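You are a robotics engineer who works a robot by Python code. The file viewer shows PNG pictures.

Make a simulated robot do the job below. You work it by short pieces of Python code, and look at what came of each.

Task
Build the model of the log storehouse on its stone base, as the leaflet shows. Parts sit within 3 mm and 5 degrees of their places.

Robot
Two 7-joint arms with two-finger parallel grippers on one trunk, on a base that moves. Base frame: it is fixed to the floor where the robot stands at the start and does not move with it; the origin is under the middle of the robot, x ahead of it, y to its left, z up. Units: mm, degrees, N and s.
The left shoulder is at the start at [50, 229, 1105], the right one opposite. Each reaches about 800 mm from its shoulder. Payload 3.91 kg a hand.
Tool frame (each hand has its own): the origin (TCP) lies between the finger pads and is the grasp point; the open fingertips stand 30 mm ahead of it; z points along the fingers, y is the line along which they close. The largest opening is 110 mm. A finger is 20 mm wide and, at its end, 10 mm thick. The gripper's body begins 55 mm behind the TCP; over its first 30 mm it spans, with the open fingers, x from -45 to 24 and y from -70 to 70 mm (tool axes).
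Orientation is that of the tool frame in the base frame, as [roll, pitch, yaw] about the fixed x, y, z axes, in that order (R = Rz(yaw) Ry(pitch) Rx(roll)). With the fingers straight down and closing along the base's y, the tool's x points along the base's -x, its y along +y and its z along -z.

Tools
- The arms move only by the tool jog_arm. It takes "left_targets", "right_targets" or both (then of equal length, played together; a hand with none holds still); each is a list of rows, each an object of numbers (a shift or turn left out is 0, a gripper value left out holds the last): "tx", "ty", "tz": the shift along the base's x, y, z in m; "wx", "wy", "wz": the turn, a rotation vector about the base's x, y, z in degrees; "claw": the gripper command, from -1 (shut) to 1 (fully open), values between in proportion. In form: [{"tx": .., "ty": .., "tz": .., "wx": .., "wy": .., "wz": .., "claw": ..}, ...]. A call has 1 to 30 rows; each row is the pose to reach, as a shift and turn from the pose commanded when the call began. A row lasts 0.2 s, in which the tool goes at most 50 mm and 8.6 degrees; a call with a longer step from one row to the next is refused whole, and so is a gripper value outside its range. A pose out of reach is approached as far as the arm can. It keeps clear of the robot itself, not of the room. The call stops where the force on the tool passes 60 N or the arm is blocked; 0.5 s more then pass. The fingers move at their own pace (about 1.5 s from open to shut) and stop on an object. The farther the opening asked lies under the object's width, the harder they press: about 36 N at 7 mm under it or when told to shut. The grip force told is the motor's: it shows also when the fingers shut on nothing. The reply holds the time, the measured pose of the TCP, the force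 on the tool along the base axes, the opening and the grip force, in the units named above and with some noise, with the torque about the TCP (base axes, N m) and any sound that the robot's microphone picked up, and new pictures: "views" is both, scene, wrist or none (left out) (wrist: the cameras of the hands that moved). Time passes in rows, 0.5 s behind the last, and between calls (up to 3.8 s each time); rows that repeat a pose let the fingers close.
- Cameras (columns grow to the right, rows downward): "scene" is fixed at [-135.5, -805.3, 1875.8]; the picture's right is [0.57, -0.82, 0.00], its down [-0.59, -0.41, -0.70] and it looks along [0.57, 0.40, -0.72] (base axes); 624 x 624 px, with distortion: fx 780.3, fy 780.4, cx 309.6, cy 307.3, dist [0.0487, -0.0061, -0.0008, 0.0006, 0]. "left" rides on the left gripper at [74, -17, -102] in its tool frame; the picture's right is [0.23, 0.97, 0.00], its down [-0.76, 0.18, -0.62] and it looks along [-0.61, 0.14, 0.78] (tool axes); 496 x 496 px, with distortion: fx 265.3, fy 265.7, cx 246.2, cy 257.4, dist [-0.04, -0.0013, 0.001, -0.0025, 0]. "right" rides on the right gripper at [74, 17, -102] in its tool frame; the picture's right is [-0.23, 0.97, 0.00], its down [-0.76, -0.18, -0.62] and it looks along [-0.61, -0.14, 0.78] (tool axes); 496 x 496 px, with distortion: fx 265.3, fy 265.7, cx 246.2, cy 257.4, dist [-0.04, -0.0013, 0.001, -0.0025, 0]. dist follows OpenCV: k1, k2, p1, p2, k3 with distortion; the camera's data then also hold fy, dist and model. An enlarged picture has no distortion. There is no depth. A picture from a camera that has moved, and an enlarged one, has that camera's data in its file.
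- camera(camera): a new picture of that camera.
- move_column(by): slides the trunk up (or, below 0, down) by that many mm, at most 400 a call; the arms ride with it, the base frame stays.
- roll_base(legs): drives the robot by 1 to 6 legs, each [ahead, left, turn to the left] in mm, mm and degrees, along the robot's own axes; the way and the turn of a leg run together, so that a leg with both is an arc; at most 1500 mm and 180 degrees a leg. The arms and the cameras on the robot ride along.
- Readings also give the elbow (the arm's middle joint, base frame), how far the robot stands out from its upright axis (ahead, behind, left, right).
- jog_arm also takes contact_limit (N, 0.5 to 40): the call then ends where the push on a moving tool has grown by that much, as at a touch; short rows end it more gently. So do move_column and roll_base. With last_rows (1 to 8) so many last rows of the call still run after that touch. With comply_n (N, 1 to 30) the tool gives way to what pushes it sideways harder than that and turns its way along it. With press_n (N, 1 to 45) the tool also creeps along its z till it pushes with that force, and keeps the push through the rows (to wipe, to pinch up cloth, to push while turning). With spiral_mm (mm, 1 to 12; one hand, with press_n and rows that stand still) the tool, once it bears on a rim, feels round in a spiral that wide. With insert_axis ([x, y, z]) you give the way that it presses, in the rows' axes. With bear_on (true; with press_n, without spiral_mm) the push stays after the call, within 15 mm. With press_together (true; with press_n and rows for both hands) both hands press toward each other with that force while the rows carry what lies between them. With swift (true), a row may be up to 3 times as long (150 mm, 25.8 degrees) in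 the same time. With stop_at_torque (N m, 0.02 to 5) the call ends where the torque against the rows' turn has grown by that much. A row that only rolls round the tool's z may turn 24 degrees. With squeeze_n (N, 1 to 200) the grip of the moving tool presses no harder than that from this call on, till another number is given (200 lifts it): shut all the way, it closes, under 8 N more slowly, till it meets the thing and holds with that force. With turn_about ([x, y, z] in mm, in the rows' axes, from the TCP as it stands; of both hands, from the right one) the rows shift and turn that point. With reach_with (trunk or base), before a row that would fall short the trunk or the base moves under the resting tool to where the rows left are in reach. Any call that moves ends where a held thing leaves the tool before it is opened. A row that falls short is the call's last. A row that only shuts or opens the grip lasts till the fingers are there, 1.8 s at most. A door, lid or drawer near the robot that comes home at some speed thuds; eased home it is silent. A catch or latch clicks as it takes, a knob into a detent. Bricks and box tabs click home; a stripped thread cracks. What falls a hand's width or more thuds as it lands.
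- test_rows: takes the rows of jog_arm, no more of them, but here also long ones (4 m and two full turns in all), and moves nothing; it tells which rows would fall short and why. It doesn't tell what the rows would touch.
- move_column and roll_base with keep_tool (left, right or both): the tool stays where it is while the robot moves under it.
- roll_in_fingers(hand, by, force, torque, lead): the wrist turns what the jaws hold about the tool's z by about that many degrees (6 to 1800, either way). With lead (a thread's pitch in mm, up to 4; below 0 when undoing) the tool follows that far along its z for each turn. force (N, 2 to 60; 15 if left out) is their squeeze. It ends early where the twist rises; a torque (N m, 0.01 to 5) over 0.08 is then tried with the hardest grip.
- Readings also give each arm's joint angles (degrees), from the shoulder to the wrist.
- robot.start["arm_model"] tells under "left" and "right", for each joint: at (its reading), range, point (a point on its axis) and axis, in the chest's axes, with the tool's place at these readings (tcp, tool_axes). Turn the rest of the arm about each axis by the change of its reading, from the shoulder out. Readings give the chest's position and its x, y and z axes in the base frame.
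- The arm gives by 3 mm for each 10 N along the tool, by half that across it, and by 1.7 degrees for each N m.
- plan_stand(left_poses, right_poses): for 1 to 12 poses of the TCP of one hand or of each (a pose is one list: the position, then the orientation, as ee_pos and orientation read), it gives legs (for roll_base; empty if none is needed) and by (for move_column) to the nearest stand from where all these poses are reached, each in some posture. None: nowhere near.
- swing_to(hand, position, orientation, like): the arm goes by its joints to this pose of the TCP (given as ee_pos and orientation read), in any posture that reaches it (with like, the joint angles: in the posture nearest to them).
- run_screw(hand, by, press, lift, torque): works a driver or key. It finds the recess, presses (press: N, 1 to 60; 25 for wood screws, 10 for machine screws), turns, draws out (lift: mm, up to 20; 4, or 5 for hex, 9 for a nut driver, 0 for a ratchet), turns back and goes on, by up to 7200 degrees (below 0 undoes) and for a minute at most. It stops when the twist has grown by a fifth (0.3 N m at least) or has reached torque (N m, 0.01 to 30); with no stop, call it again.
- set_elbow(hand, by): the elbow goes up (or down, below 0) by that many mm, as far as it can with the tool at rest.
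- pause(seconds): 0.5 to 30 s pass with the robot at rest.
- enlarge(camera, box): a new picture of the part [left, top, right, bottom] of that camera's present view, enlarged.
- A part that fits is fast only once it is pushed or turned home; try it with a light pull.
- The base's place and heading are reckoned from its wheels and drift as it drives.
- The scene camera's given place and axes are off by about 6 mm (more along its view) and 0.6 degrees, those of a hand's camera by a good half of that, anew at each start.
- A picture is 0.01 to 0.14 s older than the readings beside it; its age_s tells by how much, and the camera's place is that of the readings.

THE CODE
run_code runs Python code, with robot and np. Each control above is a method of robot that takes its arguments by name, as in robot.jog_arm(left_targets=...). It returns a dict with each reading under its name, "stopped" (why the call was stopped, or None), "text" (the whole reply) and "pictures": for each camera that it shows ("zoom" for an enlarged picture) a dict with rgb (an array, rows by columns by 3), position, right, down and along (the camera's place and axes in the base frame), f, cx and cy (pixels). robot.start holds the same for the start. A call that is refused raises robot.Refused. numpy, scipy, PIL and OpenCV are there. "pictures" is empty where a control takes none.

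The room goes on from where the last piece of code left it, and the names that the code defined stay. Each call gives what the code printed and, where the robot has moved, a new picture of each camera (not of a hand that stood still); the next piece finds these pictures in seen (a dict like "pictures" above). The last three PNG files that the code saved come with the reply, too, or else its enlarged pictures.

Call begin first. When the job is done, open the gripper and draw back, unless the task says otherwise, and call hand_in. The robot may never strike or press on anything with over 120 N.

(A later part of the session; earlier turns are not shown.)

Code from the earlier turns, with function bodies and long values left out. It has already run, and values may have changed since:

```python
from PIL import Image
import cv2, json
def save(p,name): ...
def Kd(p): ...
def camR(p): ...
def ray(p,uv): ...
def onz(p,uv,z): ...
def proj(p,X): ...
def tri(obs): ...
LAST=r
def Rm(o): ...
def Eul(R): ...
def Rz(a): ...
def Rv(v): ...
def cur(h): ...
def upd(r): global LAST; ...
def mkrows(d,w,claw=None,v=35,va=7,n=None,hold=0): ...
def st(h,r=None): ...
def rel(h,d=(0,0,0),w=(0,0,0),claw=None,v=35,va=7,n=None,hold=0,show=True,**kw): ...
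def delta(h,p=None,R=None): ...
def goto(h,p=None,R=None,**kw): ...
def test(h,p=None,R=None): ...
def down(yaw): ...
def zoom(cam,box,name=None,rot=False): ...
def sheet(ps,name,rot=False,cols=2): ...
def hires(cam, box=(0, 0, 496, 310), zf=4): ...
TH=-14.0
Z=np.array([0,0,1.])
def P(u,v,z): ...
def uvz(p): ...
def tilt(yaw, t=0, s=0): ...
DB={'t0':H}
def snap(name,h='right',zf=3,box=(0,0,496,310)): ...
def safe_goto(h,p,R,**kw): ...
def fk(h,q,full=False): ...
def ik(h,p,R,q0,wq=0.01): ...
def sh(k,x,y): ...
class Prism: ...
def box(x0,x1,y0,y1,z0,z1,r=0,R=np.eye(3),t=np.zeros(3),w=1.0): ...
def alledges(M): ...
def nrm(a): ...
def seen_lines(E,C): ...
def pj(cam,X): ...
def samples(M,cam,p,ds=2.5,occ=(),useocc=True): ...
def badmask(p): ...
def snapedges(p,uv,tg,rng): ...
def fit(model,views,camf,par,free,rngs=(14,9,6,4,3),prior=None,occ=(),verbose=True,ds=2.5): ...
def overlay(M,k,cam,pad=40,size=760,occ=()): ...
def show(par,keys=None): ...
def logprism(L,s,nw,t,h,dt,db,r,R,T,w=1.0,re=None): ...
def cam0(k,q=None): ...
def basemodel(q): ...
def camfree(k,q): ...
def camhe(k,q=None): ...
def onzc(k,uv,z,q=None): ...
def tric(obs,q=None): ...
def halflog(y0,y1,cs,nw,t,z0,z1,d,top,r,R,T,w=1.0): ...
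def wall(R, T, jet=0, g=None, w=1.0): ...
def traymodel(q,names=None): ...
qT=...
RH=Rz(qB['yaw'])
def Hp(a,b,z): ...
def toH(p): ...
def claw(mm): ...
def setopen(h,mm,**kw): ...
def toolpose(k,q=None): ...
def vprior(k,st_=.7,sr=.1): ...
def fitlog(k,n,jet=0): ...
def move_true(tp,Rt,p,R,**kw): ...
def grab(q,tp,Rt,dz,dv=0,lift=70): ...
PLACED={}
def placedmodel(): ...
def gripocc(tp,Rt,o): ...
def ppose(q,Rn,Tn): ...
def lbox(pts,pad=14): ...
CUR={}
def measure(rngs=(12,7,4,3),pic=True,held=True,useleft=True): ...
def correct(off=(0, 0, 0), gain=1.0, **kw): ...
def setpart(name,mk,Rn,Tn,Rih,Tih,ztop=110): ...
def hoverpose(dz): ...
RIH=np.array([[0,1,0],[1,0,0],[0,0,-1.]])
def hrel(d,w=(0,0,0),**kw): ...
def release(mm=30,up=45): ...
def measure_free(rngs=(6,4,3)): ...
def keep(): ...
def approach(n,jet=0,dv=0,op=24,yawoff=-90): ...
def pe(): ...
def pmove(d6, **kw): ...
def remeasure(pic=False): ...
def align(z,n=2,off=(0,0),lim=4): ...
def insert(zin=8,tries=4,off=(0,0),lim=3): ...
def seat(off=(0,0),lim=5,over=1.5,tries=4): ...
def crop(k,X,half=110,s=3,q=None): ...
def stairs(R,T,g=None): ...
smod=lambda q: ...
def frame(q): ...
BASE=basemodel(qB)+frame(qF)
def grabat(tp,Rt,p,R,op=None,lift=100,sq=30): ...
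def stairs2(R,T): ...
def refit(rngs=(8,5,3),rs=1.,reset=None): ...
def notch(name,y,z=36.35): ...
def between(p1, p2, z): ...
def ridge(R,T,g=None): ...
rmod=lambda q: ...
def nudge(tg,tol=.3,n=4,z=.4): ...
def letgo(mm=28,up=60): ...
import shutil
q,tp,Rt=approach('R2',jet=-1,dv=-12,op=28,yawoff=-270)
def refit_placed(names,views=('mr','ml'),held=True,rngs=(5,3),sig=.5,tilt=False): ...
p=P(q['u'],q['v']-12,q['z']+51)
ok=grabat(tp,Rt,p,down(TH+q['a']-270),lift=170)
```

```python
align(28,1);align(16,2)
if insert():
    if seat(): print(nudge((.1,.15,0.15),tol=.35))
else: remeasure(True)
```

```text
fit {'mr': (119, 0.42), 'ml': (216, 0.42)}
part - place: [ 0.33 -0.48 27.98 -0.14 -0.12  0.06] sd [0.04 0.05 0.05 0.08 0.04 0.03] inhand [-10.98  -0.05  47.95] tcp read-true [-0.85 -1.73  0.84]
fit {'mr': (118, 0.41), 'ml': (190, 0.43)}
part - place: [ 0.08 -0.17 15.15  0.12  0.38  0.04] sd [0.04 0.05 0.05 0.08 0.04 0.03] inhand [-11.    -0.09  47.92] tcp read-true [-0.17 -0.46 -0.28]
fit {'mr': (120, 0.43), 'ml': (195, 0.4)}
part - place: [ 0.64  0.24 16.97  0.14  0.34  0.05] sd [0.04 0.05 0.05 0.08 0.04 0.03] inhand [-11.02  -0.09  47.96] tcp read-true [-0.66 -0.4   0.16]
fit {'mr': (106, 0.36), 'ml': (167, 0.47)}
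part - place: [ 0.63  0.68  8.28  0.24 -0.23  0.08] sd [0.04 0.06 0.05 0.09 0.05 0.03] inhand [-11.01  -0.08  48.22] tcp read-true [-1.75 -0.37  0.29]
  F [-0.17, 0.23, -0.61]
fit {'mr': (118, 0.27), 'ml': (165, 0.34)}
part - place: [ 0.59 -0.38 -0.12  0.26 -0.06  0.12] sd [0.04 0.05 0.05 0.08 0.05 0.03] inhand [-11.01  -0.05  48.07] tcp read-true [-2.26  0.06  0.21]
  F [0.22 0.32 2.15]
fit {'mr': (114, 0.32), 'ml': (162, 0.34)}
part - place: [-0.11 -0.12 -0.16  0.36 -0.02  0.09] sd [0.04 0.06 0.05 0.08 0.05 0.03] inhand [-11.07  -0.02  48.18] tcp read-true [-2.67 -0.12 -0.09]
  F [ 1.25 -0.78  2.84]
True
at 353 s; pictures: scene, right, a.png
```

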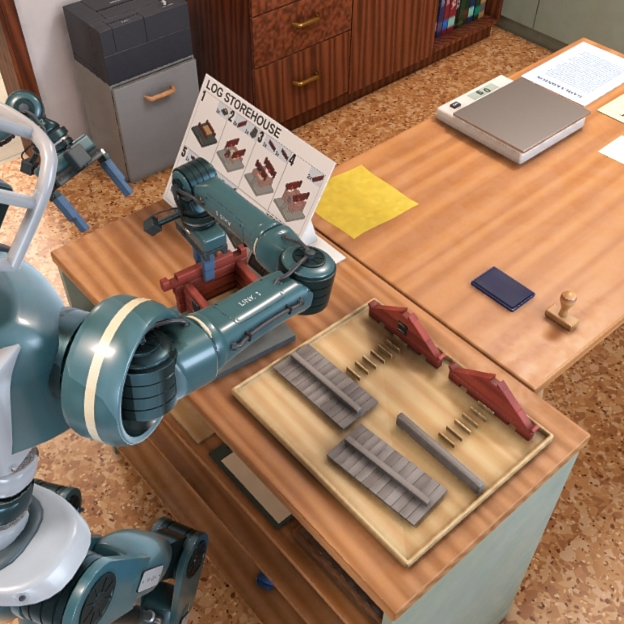

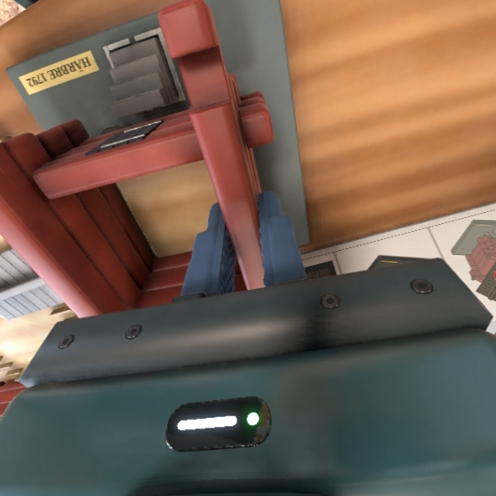

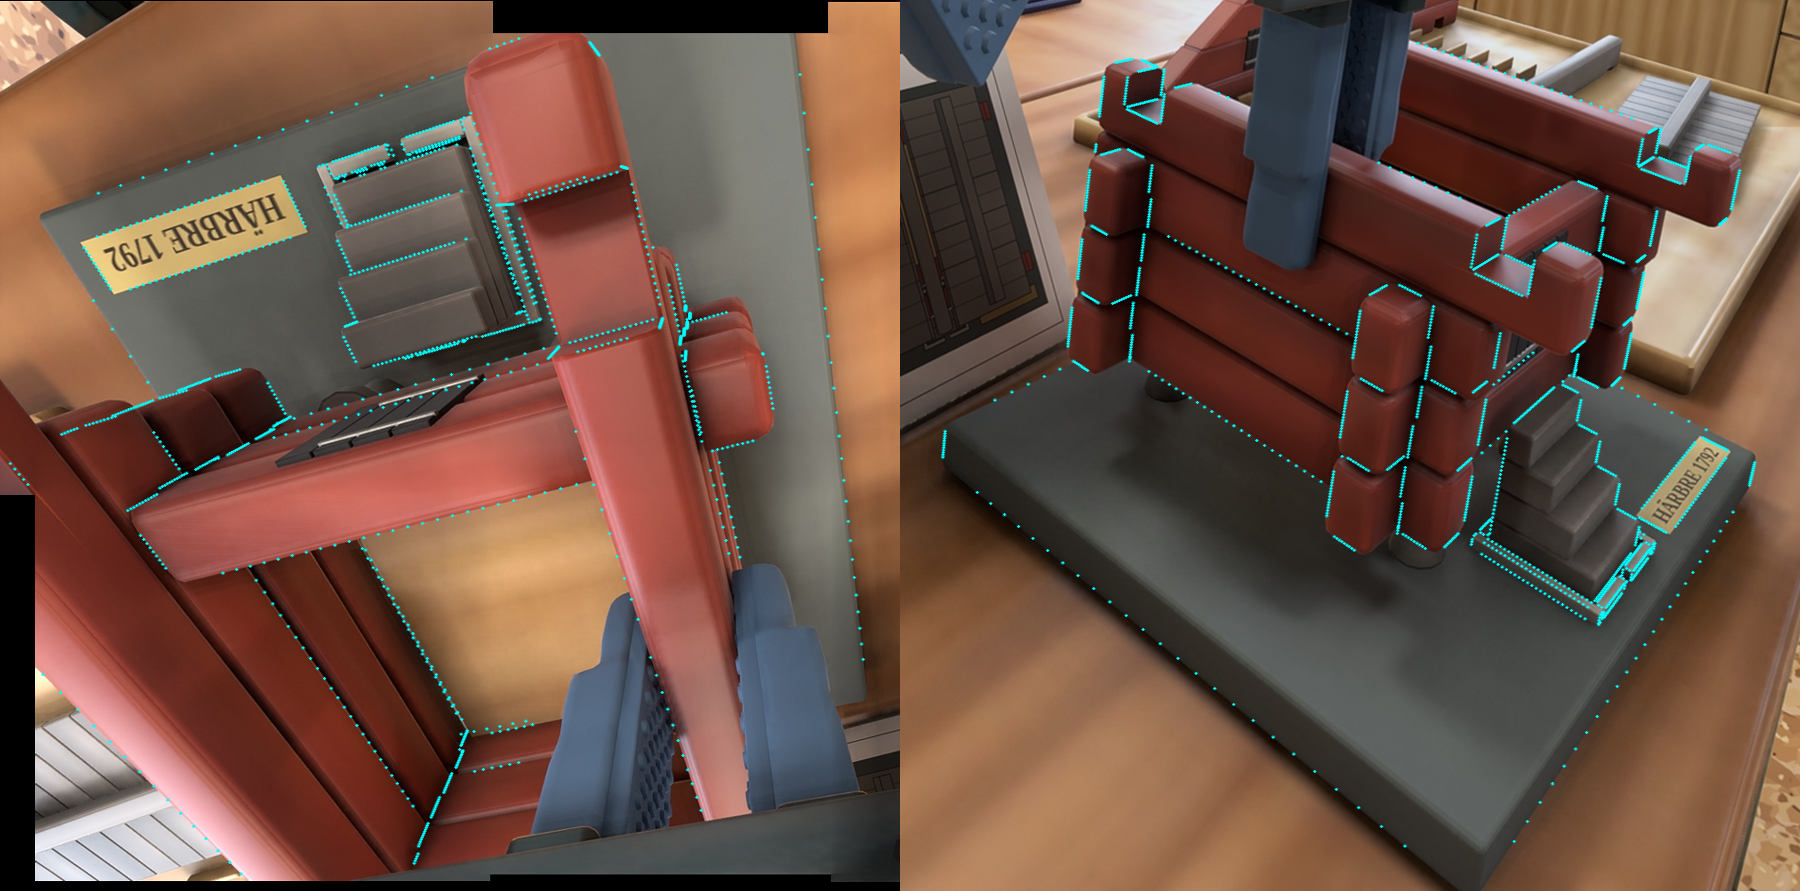

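```python
letgo();refit_placed(['S1L','S1R','BW','FW','S2R','S2L'],held=False)
rel('right',(0,0,25),show=False)
goto('right',P(720,-183,970),down(-20),claw=1,show=False)
for name,p,R in [('e1',P(775,-183,860),tilt(-14,30)),('e2',P(800,-150,900),tilt(-45,10)),('e3',P(790,-380,900),tilt(-30,10)),('e4',P(775,-393,860),tilt(-14,30))]:
    if safe_goto('right',p,R,show=False): snap(name)
save(DB['e1'],'a.png');save(DB['e4'],'b.png')
```

```text
right t 353.6 pos [648.5, -38.2, 888.5] ori [179.9, -0.4, 159.7] F [0.0, 0.4, 0.5] T [0.03, 0.01, -0.02] open 28.4 grip 0.0 stopped None
right t 356.4 pos [650.3, -37.4, 948.9] ori [-179.9, -0.3, 159.8] F [-0.8, -0.2, 0.6] T [0.0, 0.0, 0.02] open 28.4 grip 0.0 stopped None
fit {'mr': (208, 0.17), 'ml': (175, 0.29)}
part - place: [-0.22 -0.11 -0.14 -0.01  0.04  0.16] sd [0.04 0.05 0.04 0.08 0.04 0.02] inhand [-11.07  -0.02  48.18] tcp read-true [-0.28  0.74  0.52]
fit {'mr': (924, 0.23), 'ml': (789, 0.23)}
S1L moved [-0.04 -0.11 -0.  ] now [ 0.19 54.64 25.86] [ 0.09  0.16 90.09]
S1R moved [-0.03 -0.13 -0.03] now [  0.28 -56.03  25.62] [-0.    0.27 89.97]
BW moved [ 0.13 -0.02 -0.21] now [55.33 -0.87 49.7 ] [ 0.    0.   -0.06]
FW moved [-0.06  0.04 -0.02] now [-55.06  -0.55  49.94] [-0.06 -0.08 -0.04]
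S2R moved [-0.14 -0.02 -0.11] now [ -0.02 -55.77  74.03] [ 0.05  0.22 89.96]
S2L moved [-0.07  0.   -0.03] now [-0.29 54.29 73.86] [ 0.04  0.01 89.98]
e1 tcp uvz [ 772.56 -179.43  857.4 ] ori [-179.6   30.1  166.1] cam in tool [  74.09   16.63 -102.71] chest [145.1, -91.6, 1134.1]
e2 tcp uvz [ 800.39 -150.95  903.6 ] ori [-179.8   10.   135.2] cam in tool [  74.49   16.94 -100.11] chest [144.8, -92.3, 1132.4]
e3 tcp uvz [ 789.58 -377.5   898.1 ] ori [179.7  10.2 149.8] cam in tool [  72.39   17.18 -101.84] chest [144.8, -92.2, 1132.4]
e4 tcp uvz [ 774.65 -395.75  862.2 ] ori [179.9  30.  165.8] cam in tool [  75.06   17.43 -100.47] chest [145.0, -93.1, 1127.4]
at 369 s; pictures: scene, right, a.png, b.png
```

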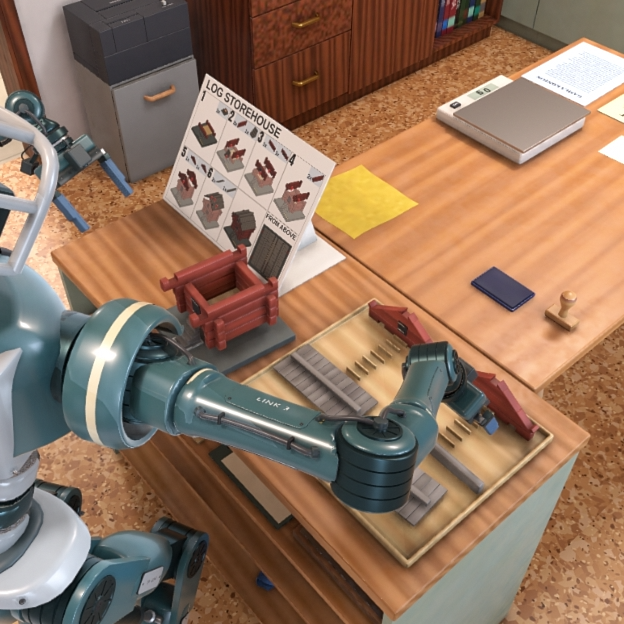

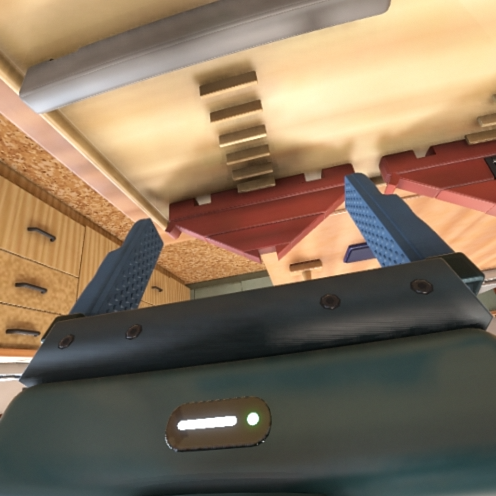

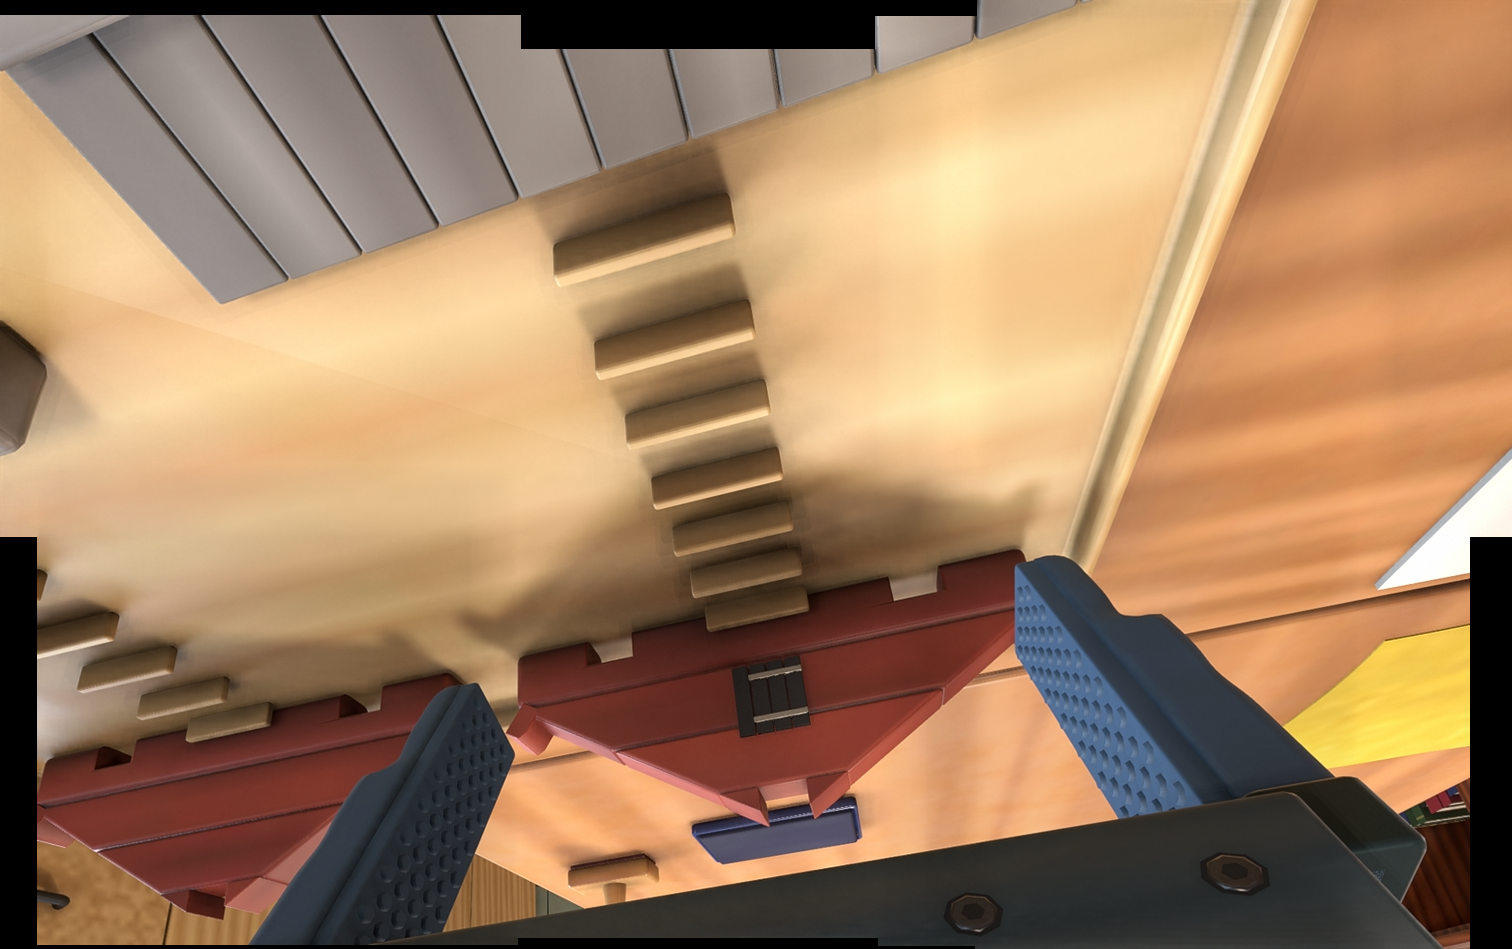

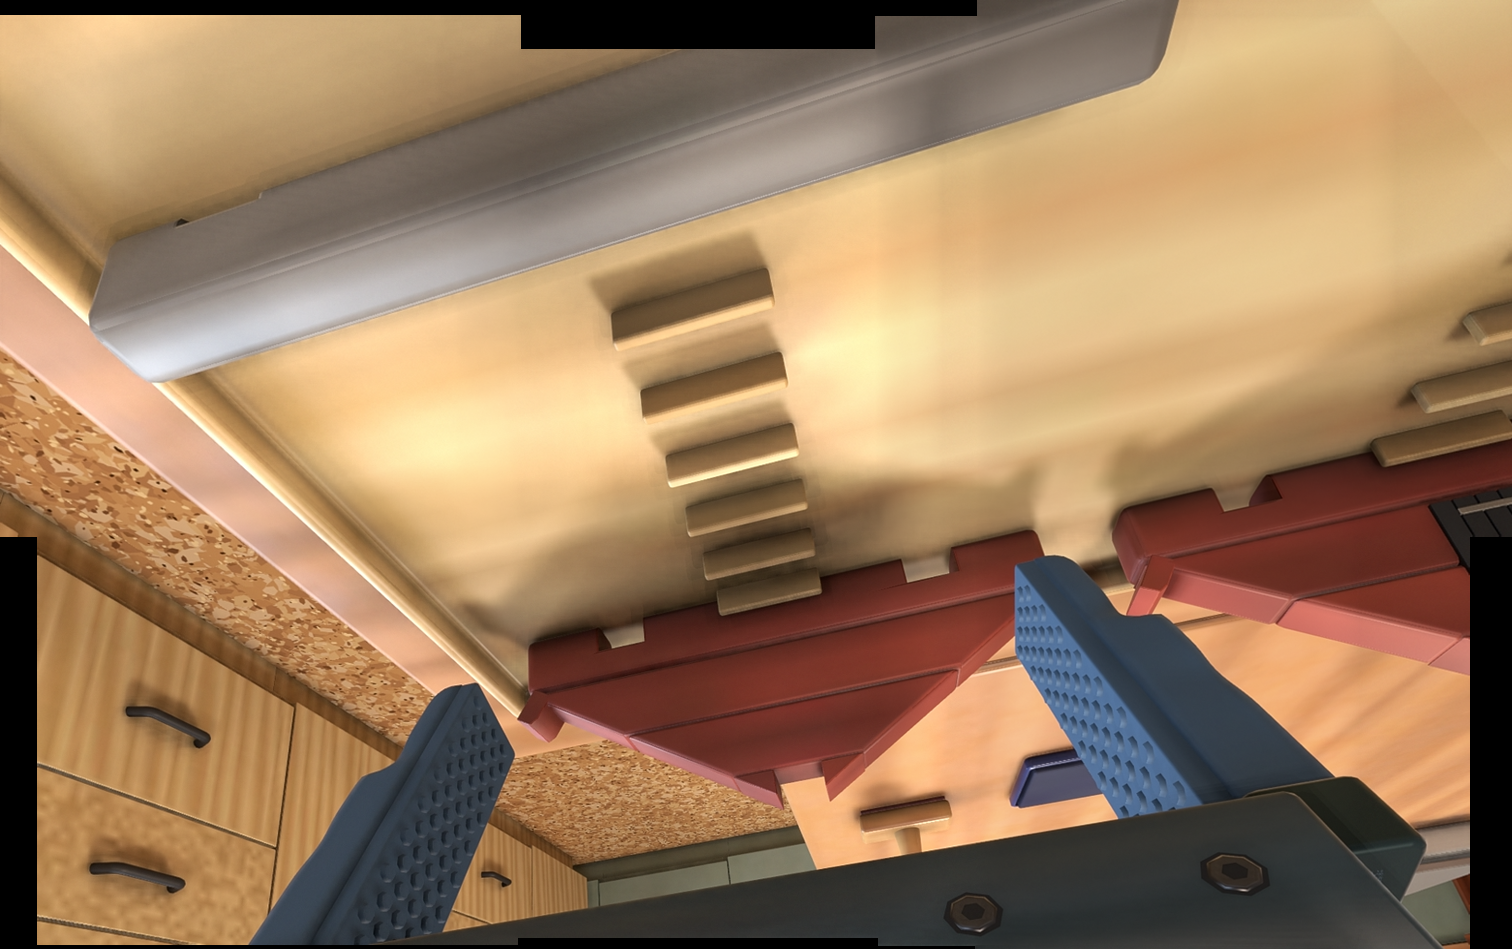

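```python
def rectify(k,O,ex,ey,xr,yr,s=7,q=None,grid=10):
    xs=np.arange(xr[0],xr[1],1/s);ys=np.arange(yr[1],yr[0],-1/s);XX,YY=np.meshgrid(xs,ys)
    X=O+XX[...,None]*ex+YY[...,None]*ey;uv=pj(camhe(k,q),X.reshape(-1,3))[0].reshape(*XX.shape,2).astype(np.float32)
    im=cv2.remap(DB[k]['rgb'],uv[...,0],uv[...,1],cv2.INTER_CUBIC)
    im=(255*(im/255.)**.7).astype(np.uint8);ov=im.copy()
    for x in range(int(np.ceil(xr[0]/grid))*grid,int(xr[1]),grid):
        c=int(round((x-xr[0])*s));cv2.line(ov,(c,0),(c,im.shape[0]),(0,255,255),1);cv2.putText(im,str(x),(c+2,12),0,.4,(0,0,0),1)
    for y in range(int(np.ceil(yr[0]/grid))*grid,int(yr[1]),grid):
        c=int(round((yr[1]-y)*s));cv2.line(ov,(0,c),(im.shape[1],c),(0,255,255),1);cv2.putText(im,str(y),(2,c-2),0,.4,(0,0,0),1)
    return Image.fromarray(cv2.addWeighted(im,.75,ov,.25,0))
Rg=Rz(TH-.42)
sheet([rectify('e1',P(870.4,-183.5,754),Rg[:,1],Z,(-110,110),(-5,95)),rectify('e2',P(870.4,-183.5,754),Rg[:,1],Z,(-110,110),(-5,95))],'a.png',cols=1)
```

```text
at 369 s; pictures: a.png
```

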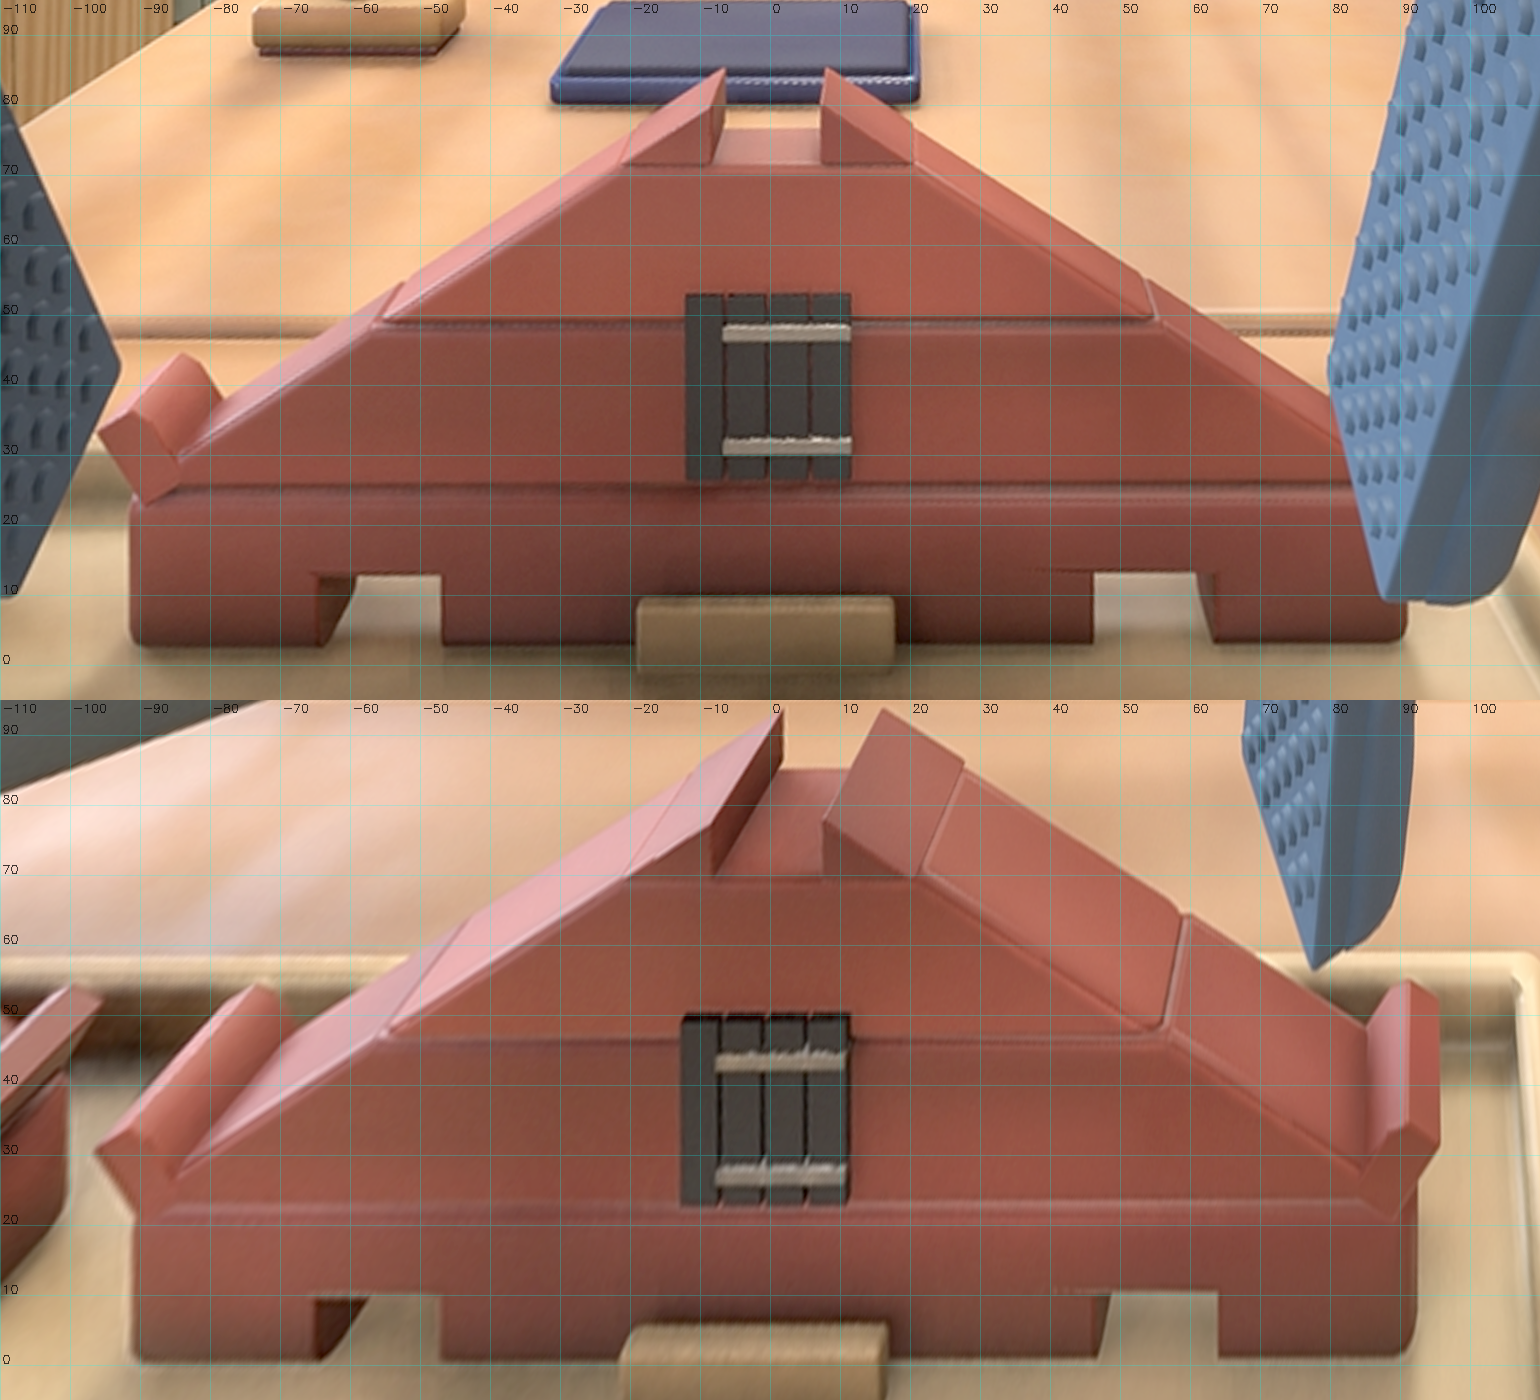

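```python
def gable(R,T,g=None):
    g=g or GG;t=16.;tn=np.tan(np.radians(g['sl']));zs=lambda y:g['zap']-abs(y)*tn
    M=[halflog(-g['GL']/2,g['GL']/2,[-g['Gs']/2,g['Gs']/2],17.3,t,0,24,g['Gdb'],False,3.8,R,T)]
    w=g['Gnw']/2;zn=g['zn'];yn=(g['zap']-zn)/tn;ye=g['ys']
    M.append(Prism([(-ye,24),(ye,24),(ye,zs(ye)),(yn,zn),(w,zn),(-w,zn),(-yn,zn),(-ye,zs(ye))],-t/2,t/2,[-1,-1,1.,-1,0,-1,1.,-1],-1,R,T))
    M.append(Prism([(w,zn),(yn,zn),(w,zs(w))],-t/2,t/2,[-1,0,0],[-1,-1,0],R,T))
    M.append(Prism([(-yn,zn),(-w,zn),(-w,zs(w))],-t/2,t/2,[-1,0,0],[-1,-1,0],R,T))
    c,s=np.cos(np.radians(g['sl'])),np.sin(np.radians(g['sl']))
    for sg in (1,-1):
        o=np.array([ye,zs(ye)]);d=np.array([c,-s]);n=np.array([s,c])
        pts=[o-2*n,o-2*n+g['sw']*d,o+g['sh']*n+g['sw']*d,o+g['sh']*n];rs=[-1,.9,.9,.9];rv=[-1,-1,.9,.9]
        if sg<0: pts=[p*[-1,1] for p in (pts[1],pts[0],pts[3],pts[2])]
        M.append(Prism(pts,-t/2,t/2,rs,rv,R,T))
    return M
EV=['e1','e2','e3','e4','t0','t1','t2','t5']
q=dict(qT);pre={};[pre.update(vprior(k,1.,.1)) for k in EV[:4]];q.update({k:0 for k in pre})
GG=dict(sl=32.,zap=83.,GL=182.4,Gs=110.2,Gdb=12.1,Gnw=15.6,zn=70.6,ys=85,sw=6,sh=8)
q.update(GG);q.update(GLu=878.5,GLv=-183.8,GLa=-.42,GRu=877,GRv=-394,GRa=-.42)
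gmod=lambda q:sum([gable(Rz(TH+q[n+'a']),P(q[n+'u'],q[n+'v'],q['zt']),q) for n in ('GL','GR')],[])
cle=[box(-11.5,-8.5,-19,19,0,8,0,Rz(TH-.42),P(q[n+'u'],q[n+'v'],754)) for n in ('GL','GR')]
gp=[n+c for n in ('GL','GR') for c in 'uva']
q=fit(gmod,EV[:4],camhe,q,gp+list(pre),rngs=(14,9,6),prior=pre,occ=cle)
qG=fit(gmod,EV[:4],camhe,q,gp+list(pre)+list(GG),rngs=(6,4,3),prior=pre,occ=cle,ds=2);show(qG,gp+list(GG))
sheet([overlay(gmod(qG)[:6] if k in('e1','e2') else gmod(qG)[6:],k,camhe(k,qG),size=900,occ=cle) for k in EV[:4]],'a.png')
```

```text
fit {'e1': (364, 0.74), 'e2': (295, 0.94), 'e3': (266, 0.79), 'e4': (284, 0.74)}
fit {'e1': (443, 0.24), 'e2': (370, 0.24), 'e3': (337, 0.19), 'e4': (351, 0.16)}
{'sl': 33.39, 'zap': 84.06, 'GL': 184.79, 'Gs': 110.53, 'Gdb': 12.12, 'Gnw': 15.56, 'zn': 70.41, 'ys': 84.25, 'sw': 7.62, 'sh': 9.85, 'GLu': 878.77, 'GLv': -183.49, 'GLa': -0.42, 'GRu': 877.14, 'GRv': -394.41, 'GRa': -0.45}
at 369 s; pictures: a.png
```

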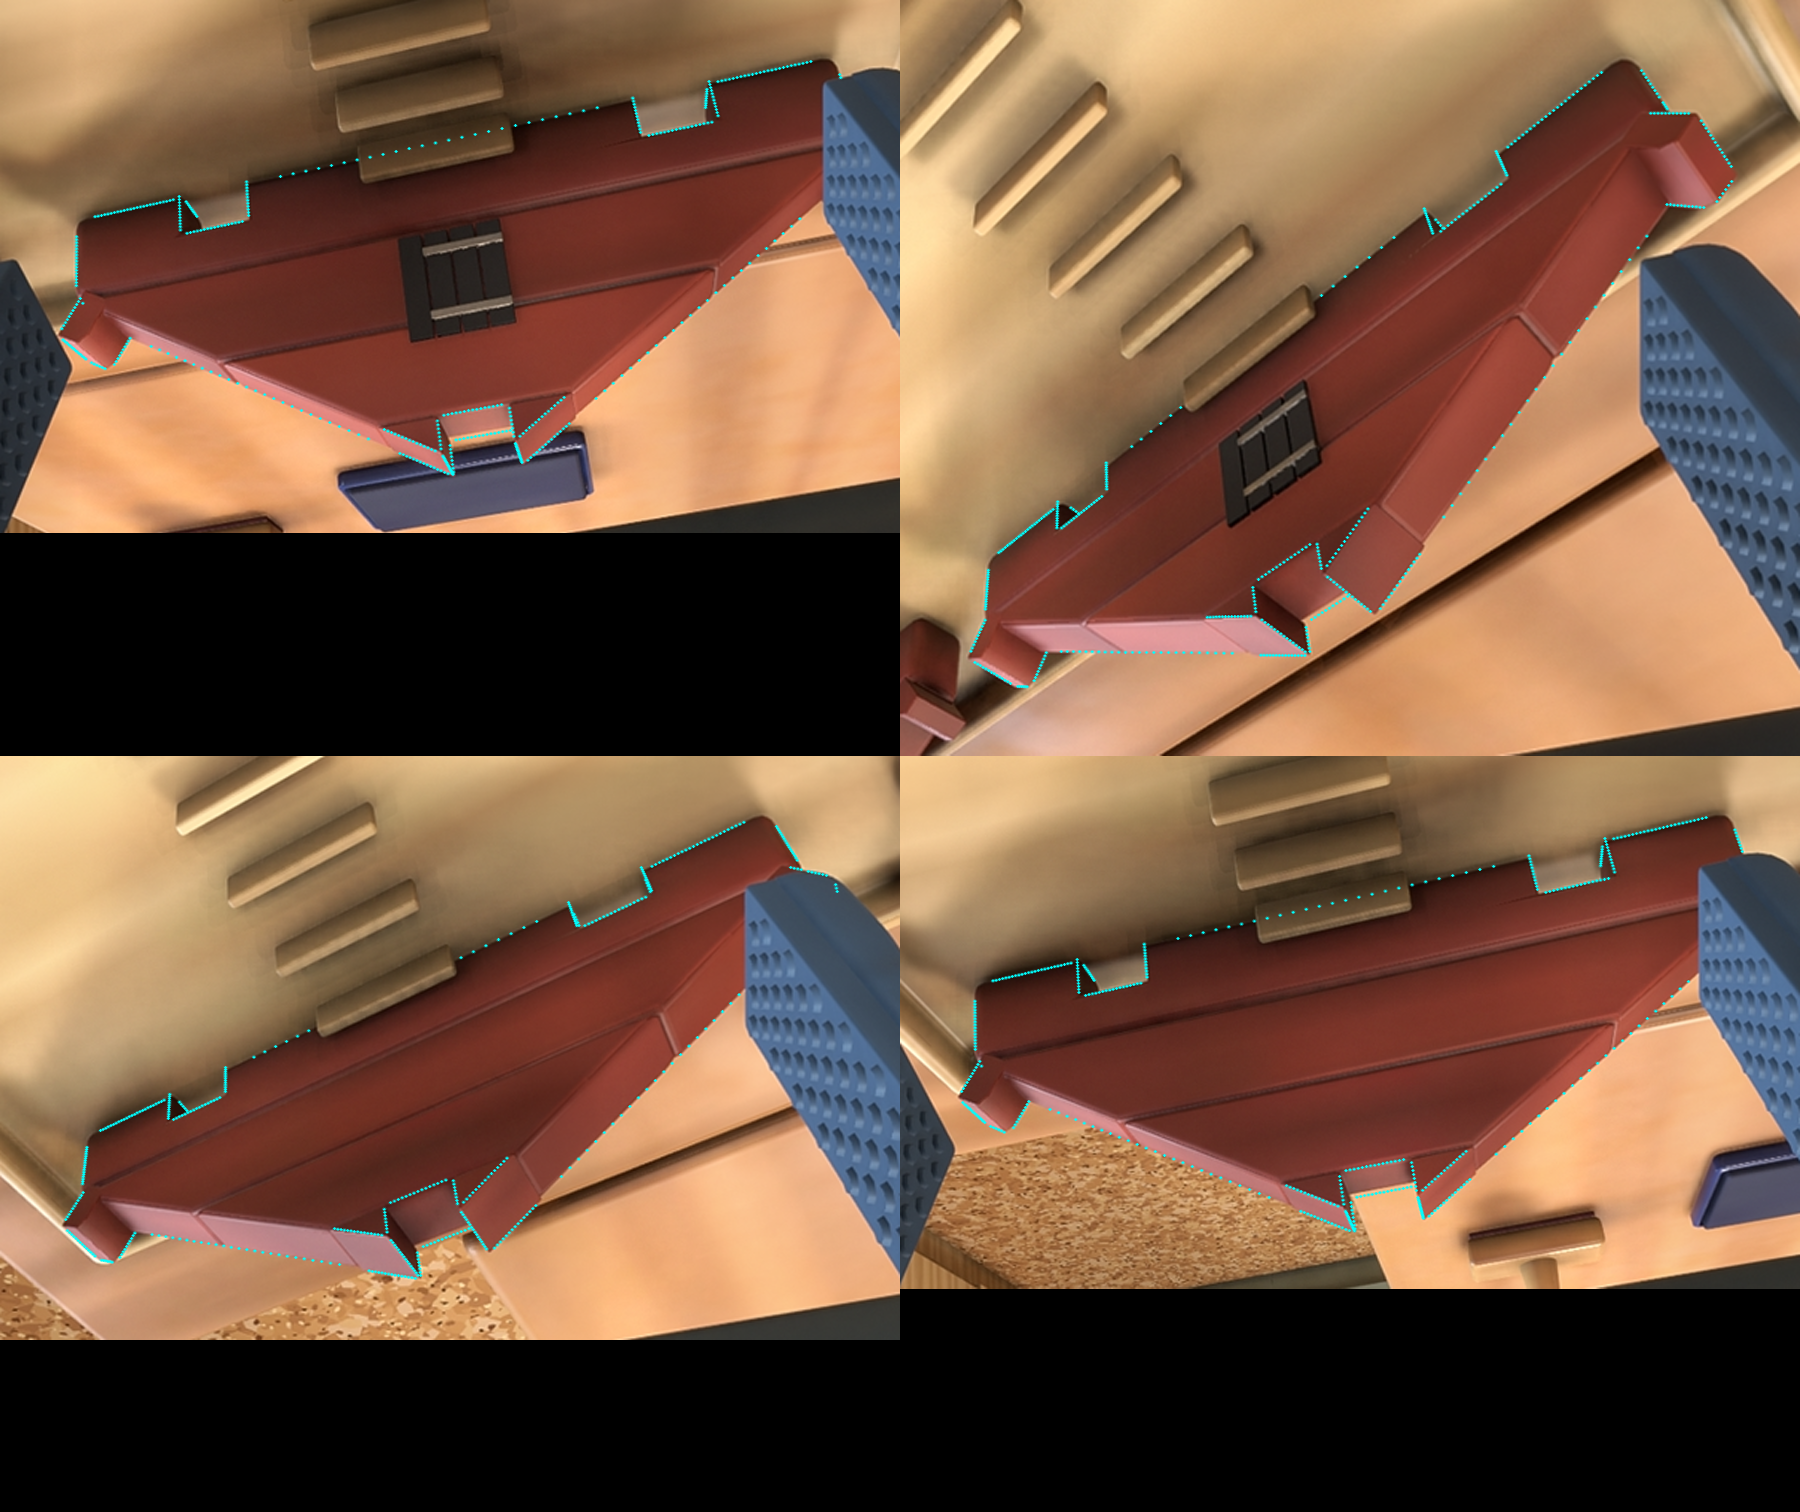

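```python
GG={k:qG[k] for k in GG};GG.update(GL=184.3,Gs=110.2,ys=84.0,zap=83.85,zn=70.25)
def approachg(n,op=28):
    yaw=TH+qG[n+'a']-90
    z=max(cur('right')[0][2],940)
    goto('right',[*cur('right')[0][:2],z],show=False)
    goto('right',P(qG[n+'u']-40,qG[n+'v'],z),down(yaw),claw=claw(op),show=False)
    goto('right',P(qG[n+'u'],qG[n+'v'],754+79+42),down(yaw),v=20)
    snap('g1');tp,Rt=toolpose('g1')
    q={'u':qG[n+'u'],'v':qG[n+'v'],'a':qG[n+'a'],'z':754.}
    mod=lambda q: gable(Rz(TH+q['a']),P(q['u'],q['v'],q['z']))
    q=fit(mod,['g1'],camhe,q,['u','v','a','z'],rngs=(14,8,4,3),prior={'z':1.0},occ=gripocc(tp,Rt,op));show(q)
    overlay(mod(q),'g1',camhe('g1',q)).save('a.png');print('tool',uvz(tp),Eul(Rt),LAST['right_joint angles']);return q,tp,Rt
rel('left',(-5,10,30));CUR['ml']={}
q,tp,Rt=approachg('GR')
```

```text
left t 369.8 pos [582.6, 157.5, 1023.6] ori [-179.9, 41.5, 95.2] F [-1.2, -0.4, 0.2] T [0.02, 0.02, 0.0] open 109.9 grip 0.1 stopped None
right t 375.4 pos [754.9, -597.7, 873.9] ori [-179.9, 0.0, 75.4] F [0.1, 0.2, -0.2] T [0.05, -0.04, -0.02] open 28.4 grip 0.1 stopped None
g1 tcp uvz [ 877.24 -397.17  874.  ] ori [-179.9    0.    75.4] cam in tool [  72.99   17.39 -100.33] chest [145.8, -92.5, 1130.4]
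fit {'g1': (203, 0.29)}
{'u': 878.36, 'v': -394.28, 'a': -0.36, 'z': 753.23}
tool [ 877.85 -398.42  873.14] [-179.95   -0.02   75.61] [70.9, 66.8, -71.3, 41.7, -95.8, 85.1, -85.3]
at 376 s; pictures: scene, right, left, a.png
```

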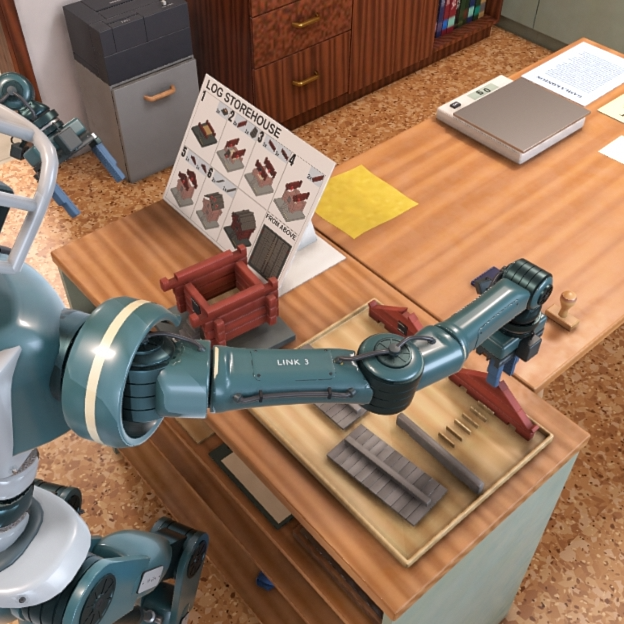

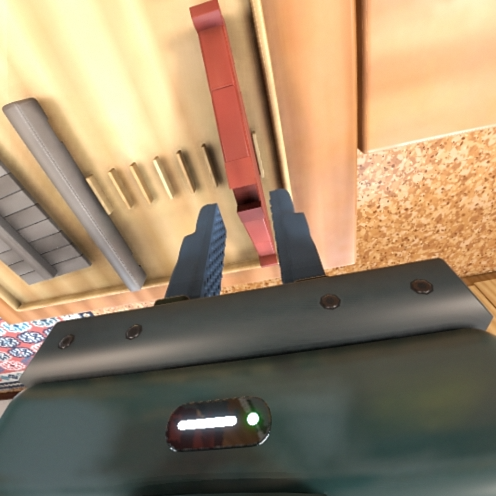

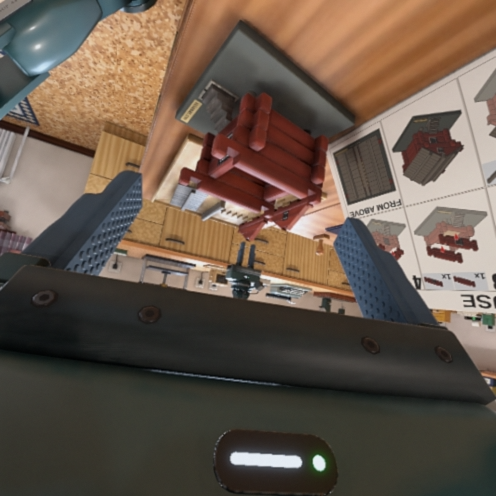

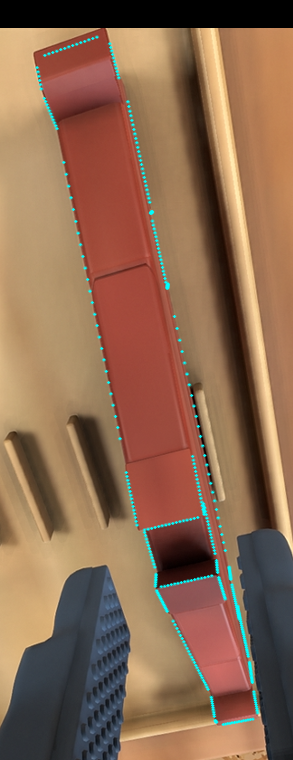

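```python
ok=grab(q,tp,Rt,73,lift=110)
if ok:
    Rn,Tn=between(notch('S2R',-55.1),notch('S2L',-55.1),97.9)
    setpart('BG',lambda R,T:gable(R,T),Rn,Tn,RIH,(0,0,73),ztop=215)
    goto('right',P(700,-250,1000),v=25,show=False)
    goto('right',*hoverpose(65),v=25,va=6)
    goto('right',*hoverpose(36),v=15)
    measure()
```

```text
right t 376.8 pos [757.5, -594.0, 873.8] ori [-180.0, 0.0, 75.4] F [0.2, -0.5, -0.6] T [-0.01, -0.02, 0.02] open 28.4 grip 0.0 stopped None
right t 379.1 pos [755.8, -592.5, 828.0] ori [-179.9, 0.0, 75.4] F [1.7, 0.1, -0.1] T [-0.03, -0.03, 0.01] open 28.4 grip 0.1 stopped None
right t 380.3 pos [755.8, -592.5, 828.0] ori [-179.9, 0.0, 75.4] F [0.1, 0.4, 0.5] T [0.0, -0.03, -0.03] open 16.0 grip 29.7 stopped None
right t 381.3 pos [756.6, -593.3, 840.3] ori [-180.0, 0.0, 75.4] F [-0.7, 0.7, -1.3] T [-0.01, -0.01, 0.01] open 15.5 grip 29.4 stopped None
right t 383.0 pos [756.4, -592.3, 939.7] ori [-179.9, 0.0, 75.4] F [-0.2, 0.1, -0.5] T [0.0, 0.0, 0.0] open 15.5 grip 28.7 stopped None
span 109.94546977002972 centre [ 54.98  -0.7  110.25] yaw 90.14129087195897
right t 388.5 pos [691.6, -113.8, 1004.1] ori [179.6, 0.1, 69.8] F [-0.1, 0.1, -0.5] T [0.03, 0.0, 0.01] open 15.5 grip 29.9 stopped None
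right t 389.6 pos [690.9, -112.1, 972.9] ori [-179.9, -0.4, 69.3] F [0.0, 0.1, 0.1] T [-0.01, -0.03, -0.03] open 15.5 grip 29.5 stopped None
fit {'mr': (135, 0.33), 'ml': (207, 0.35)}
part - place: [-1.7   0.66 34.42  0.38  0.27 -0.53] sd [0.05 0.04 0.05 0.04 0.06 0.03] inhand [ 0.32  0.05 73.64] tcp read-true [ 0.18  1.41 -0.2 ]
at 390 s; pictures: scene, right, a.png
```

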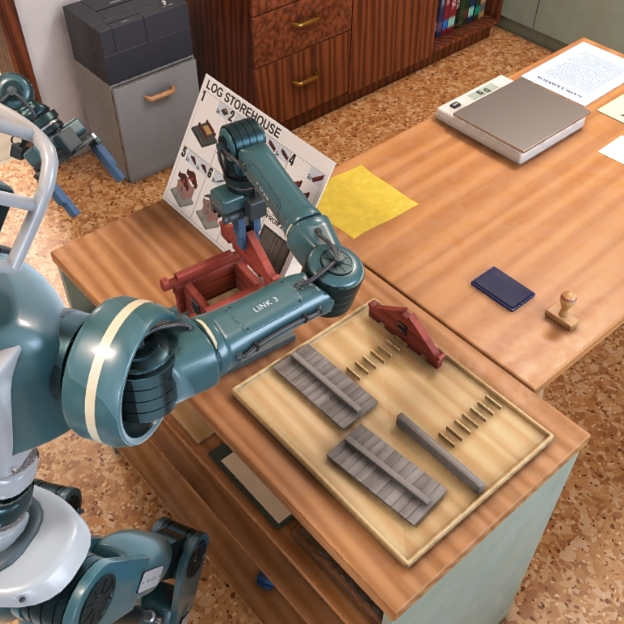

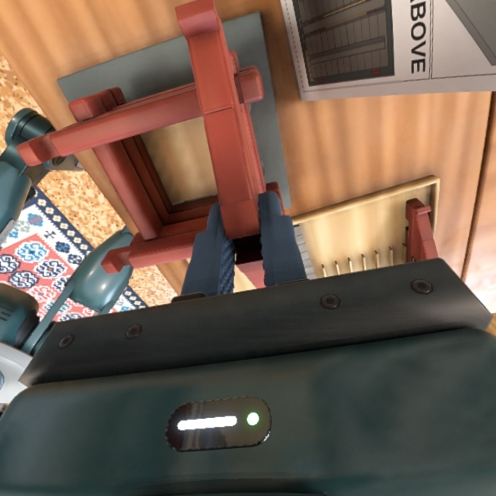

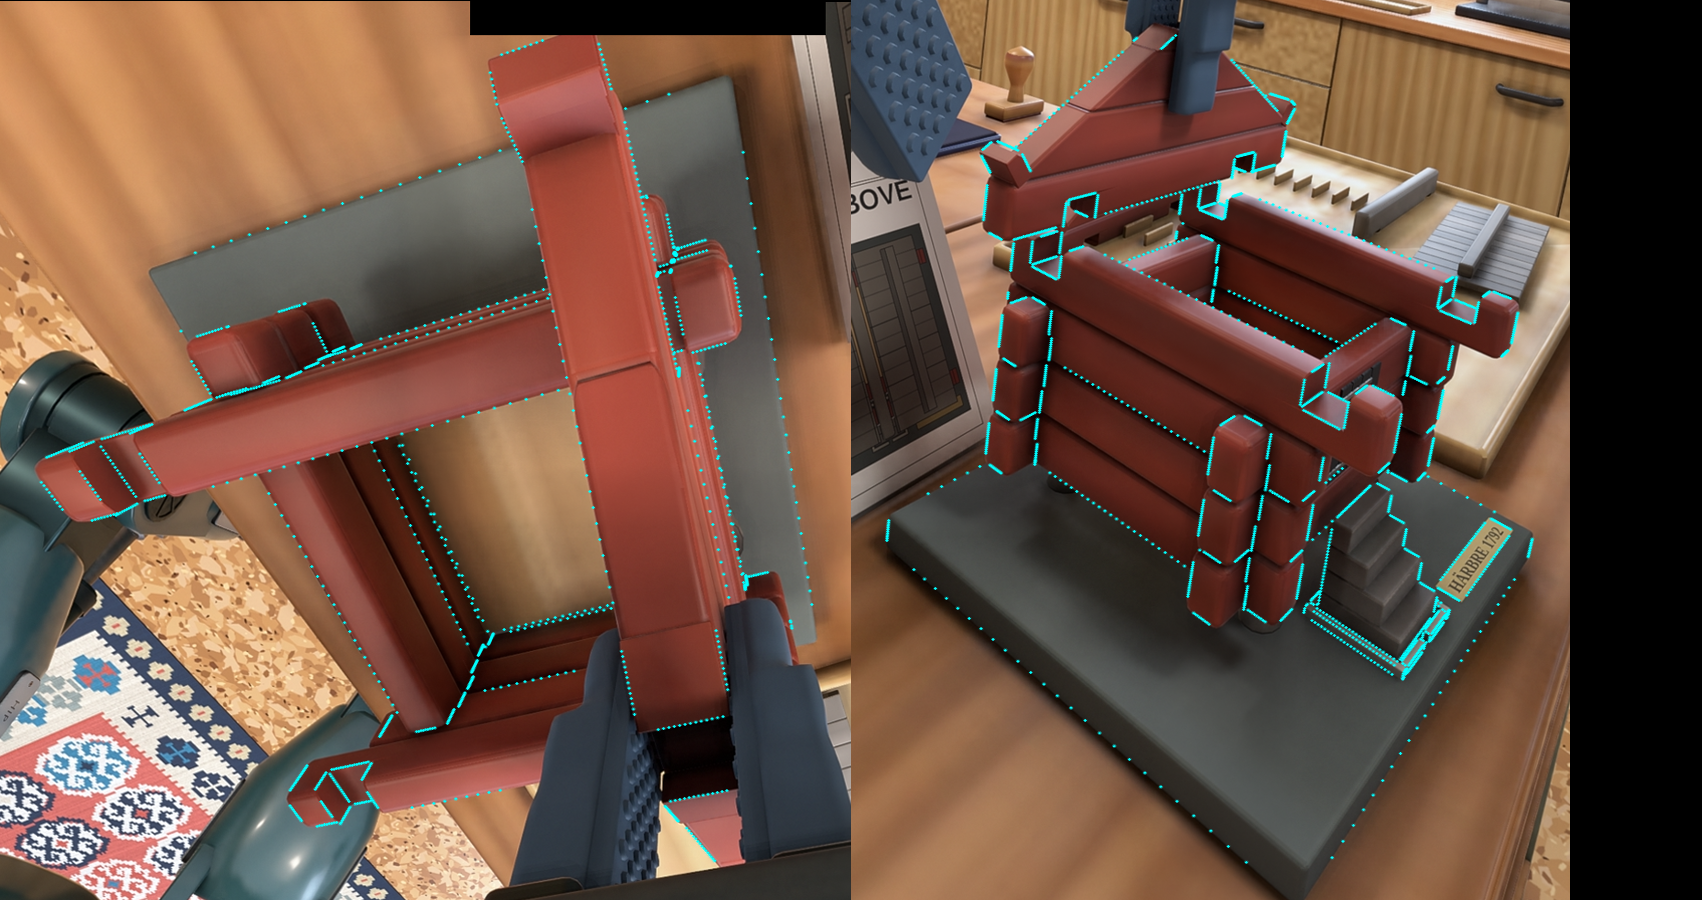

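```python
align(28,1);align(16,2)
if insert():
    if seat(): print(nudge((.1,.3,-0.1),tol=.35))
else: remeasure(True)
```

```text
fit {'mr': (135, 0.31), 'ml': (202, 0.45)}
part - place: [-0.48 -0.45 28.6  -0.21  0.16 -0.07] sd [0.05 0.05 0.06 0.05 0.06 0.03] inhand [ 0.34  0.01 73.84] tcp read-true [1.4  0.2  0.12]
fit {'mr': (136, 0.27), 'ml': (184, 0.27)}
part - place: [ 0.33  0.91 17.58  0.12 -0.08 -0.07] sd [0.05 0.05 0.05 0.05 0.05 0.03] inhand [ 0.29  0.02 73.71] tcp read-true [ 0.88  0.82 -0.02]
fit {'mr': (132, 0.32), 'ml': (181, 0.32)}
part - place: [ 1.1   0.39 16.37  0.08 -0.1  -0.06] sd [0.05 0.05 0.05 0.05 0.06 0.03] inhand [ 0.28 -0.02 73.69] tcp read-true [ 0.39  0.42 -0.7 ]
fit {'mr': (127, 0.21), 'ml': (148, 0.27)}
part - place: [ 0.44 -0.86  7.26  0.19 -0.06 -0.01] sd [0.05 0.06 0.06 0.05 0.06 0.03] inhand [ 0.17 -0.06 74.04] tcp read-true [-0.19 -0.17  0.47]
  F [-0.14, 0.11, -0.55]
fit {'mr': (128, 0.19), 'ml': (144, 0.38)}
part - place: [-0.06 -0.23 -0.15 -0.03  0.19  0.06] sd [0.05 0.06 0.07 0.06 0.06 0.03] inhand [ 0.14 -0.02 74.03] tcp read-true [ 0.17  1.86 -0.12]
  F [-0.28 -0.17  1.56]
fit {'mr': (122, 0.24), 'ml': (141, 0.41)}
part - place: [ 0.28  0.05  0.01 -0.03  0.17  0.02] sd [0.05 0.06 0.07 0.06 0.06 0.03] inhand [ 0.14  0.01 73.97] tcp read-true [ 0.13  1.86 -0.12]
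  F [-0.35 -0.84  2.51]
True
at 402 s; pictures: scene, right, a.png
```

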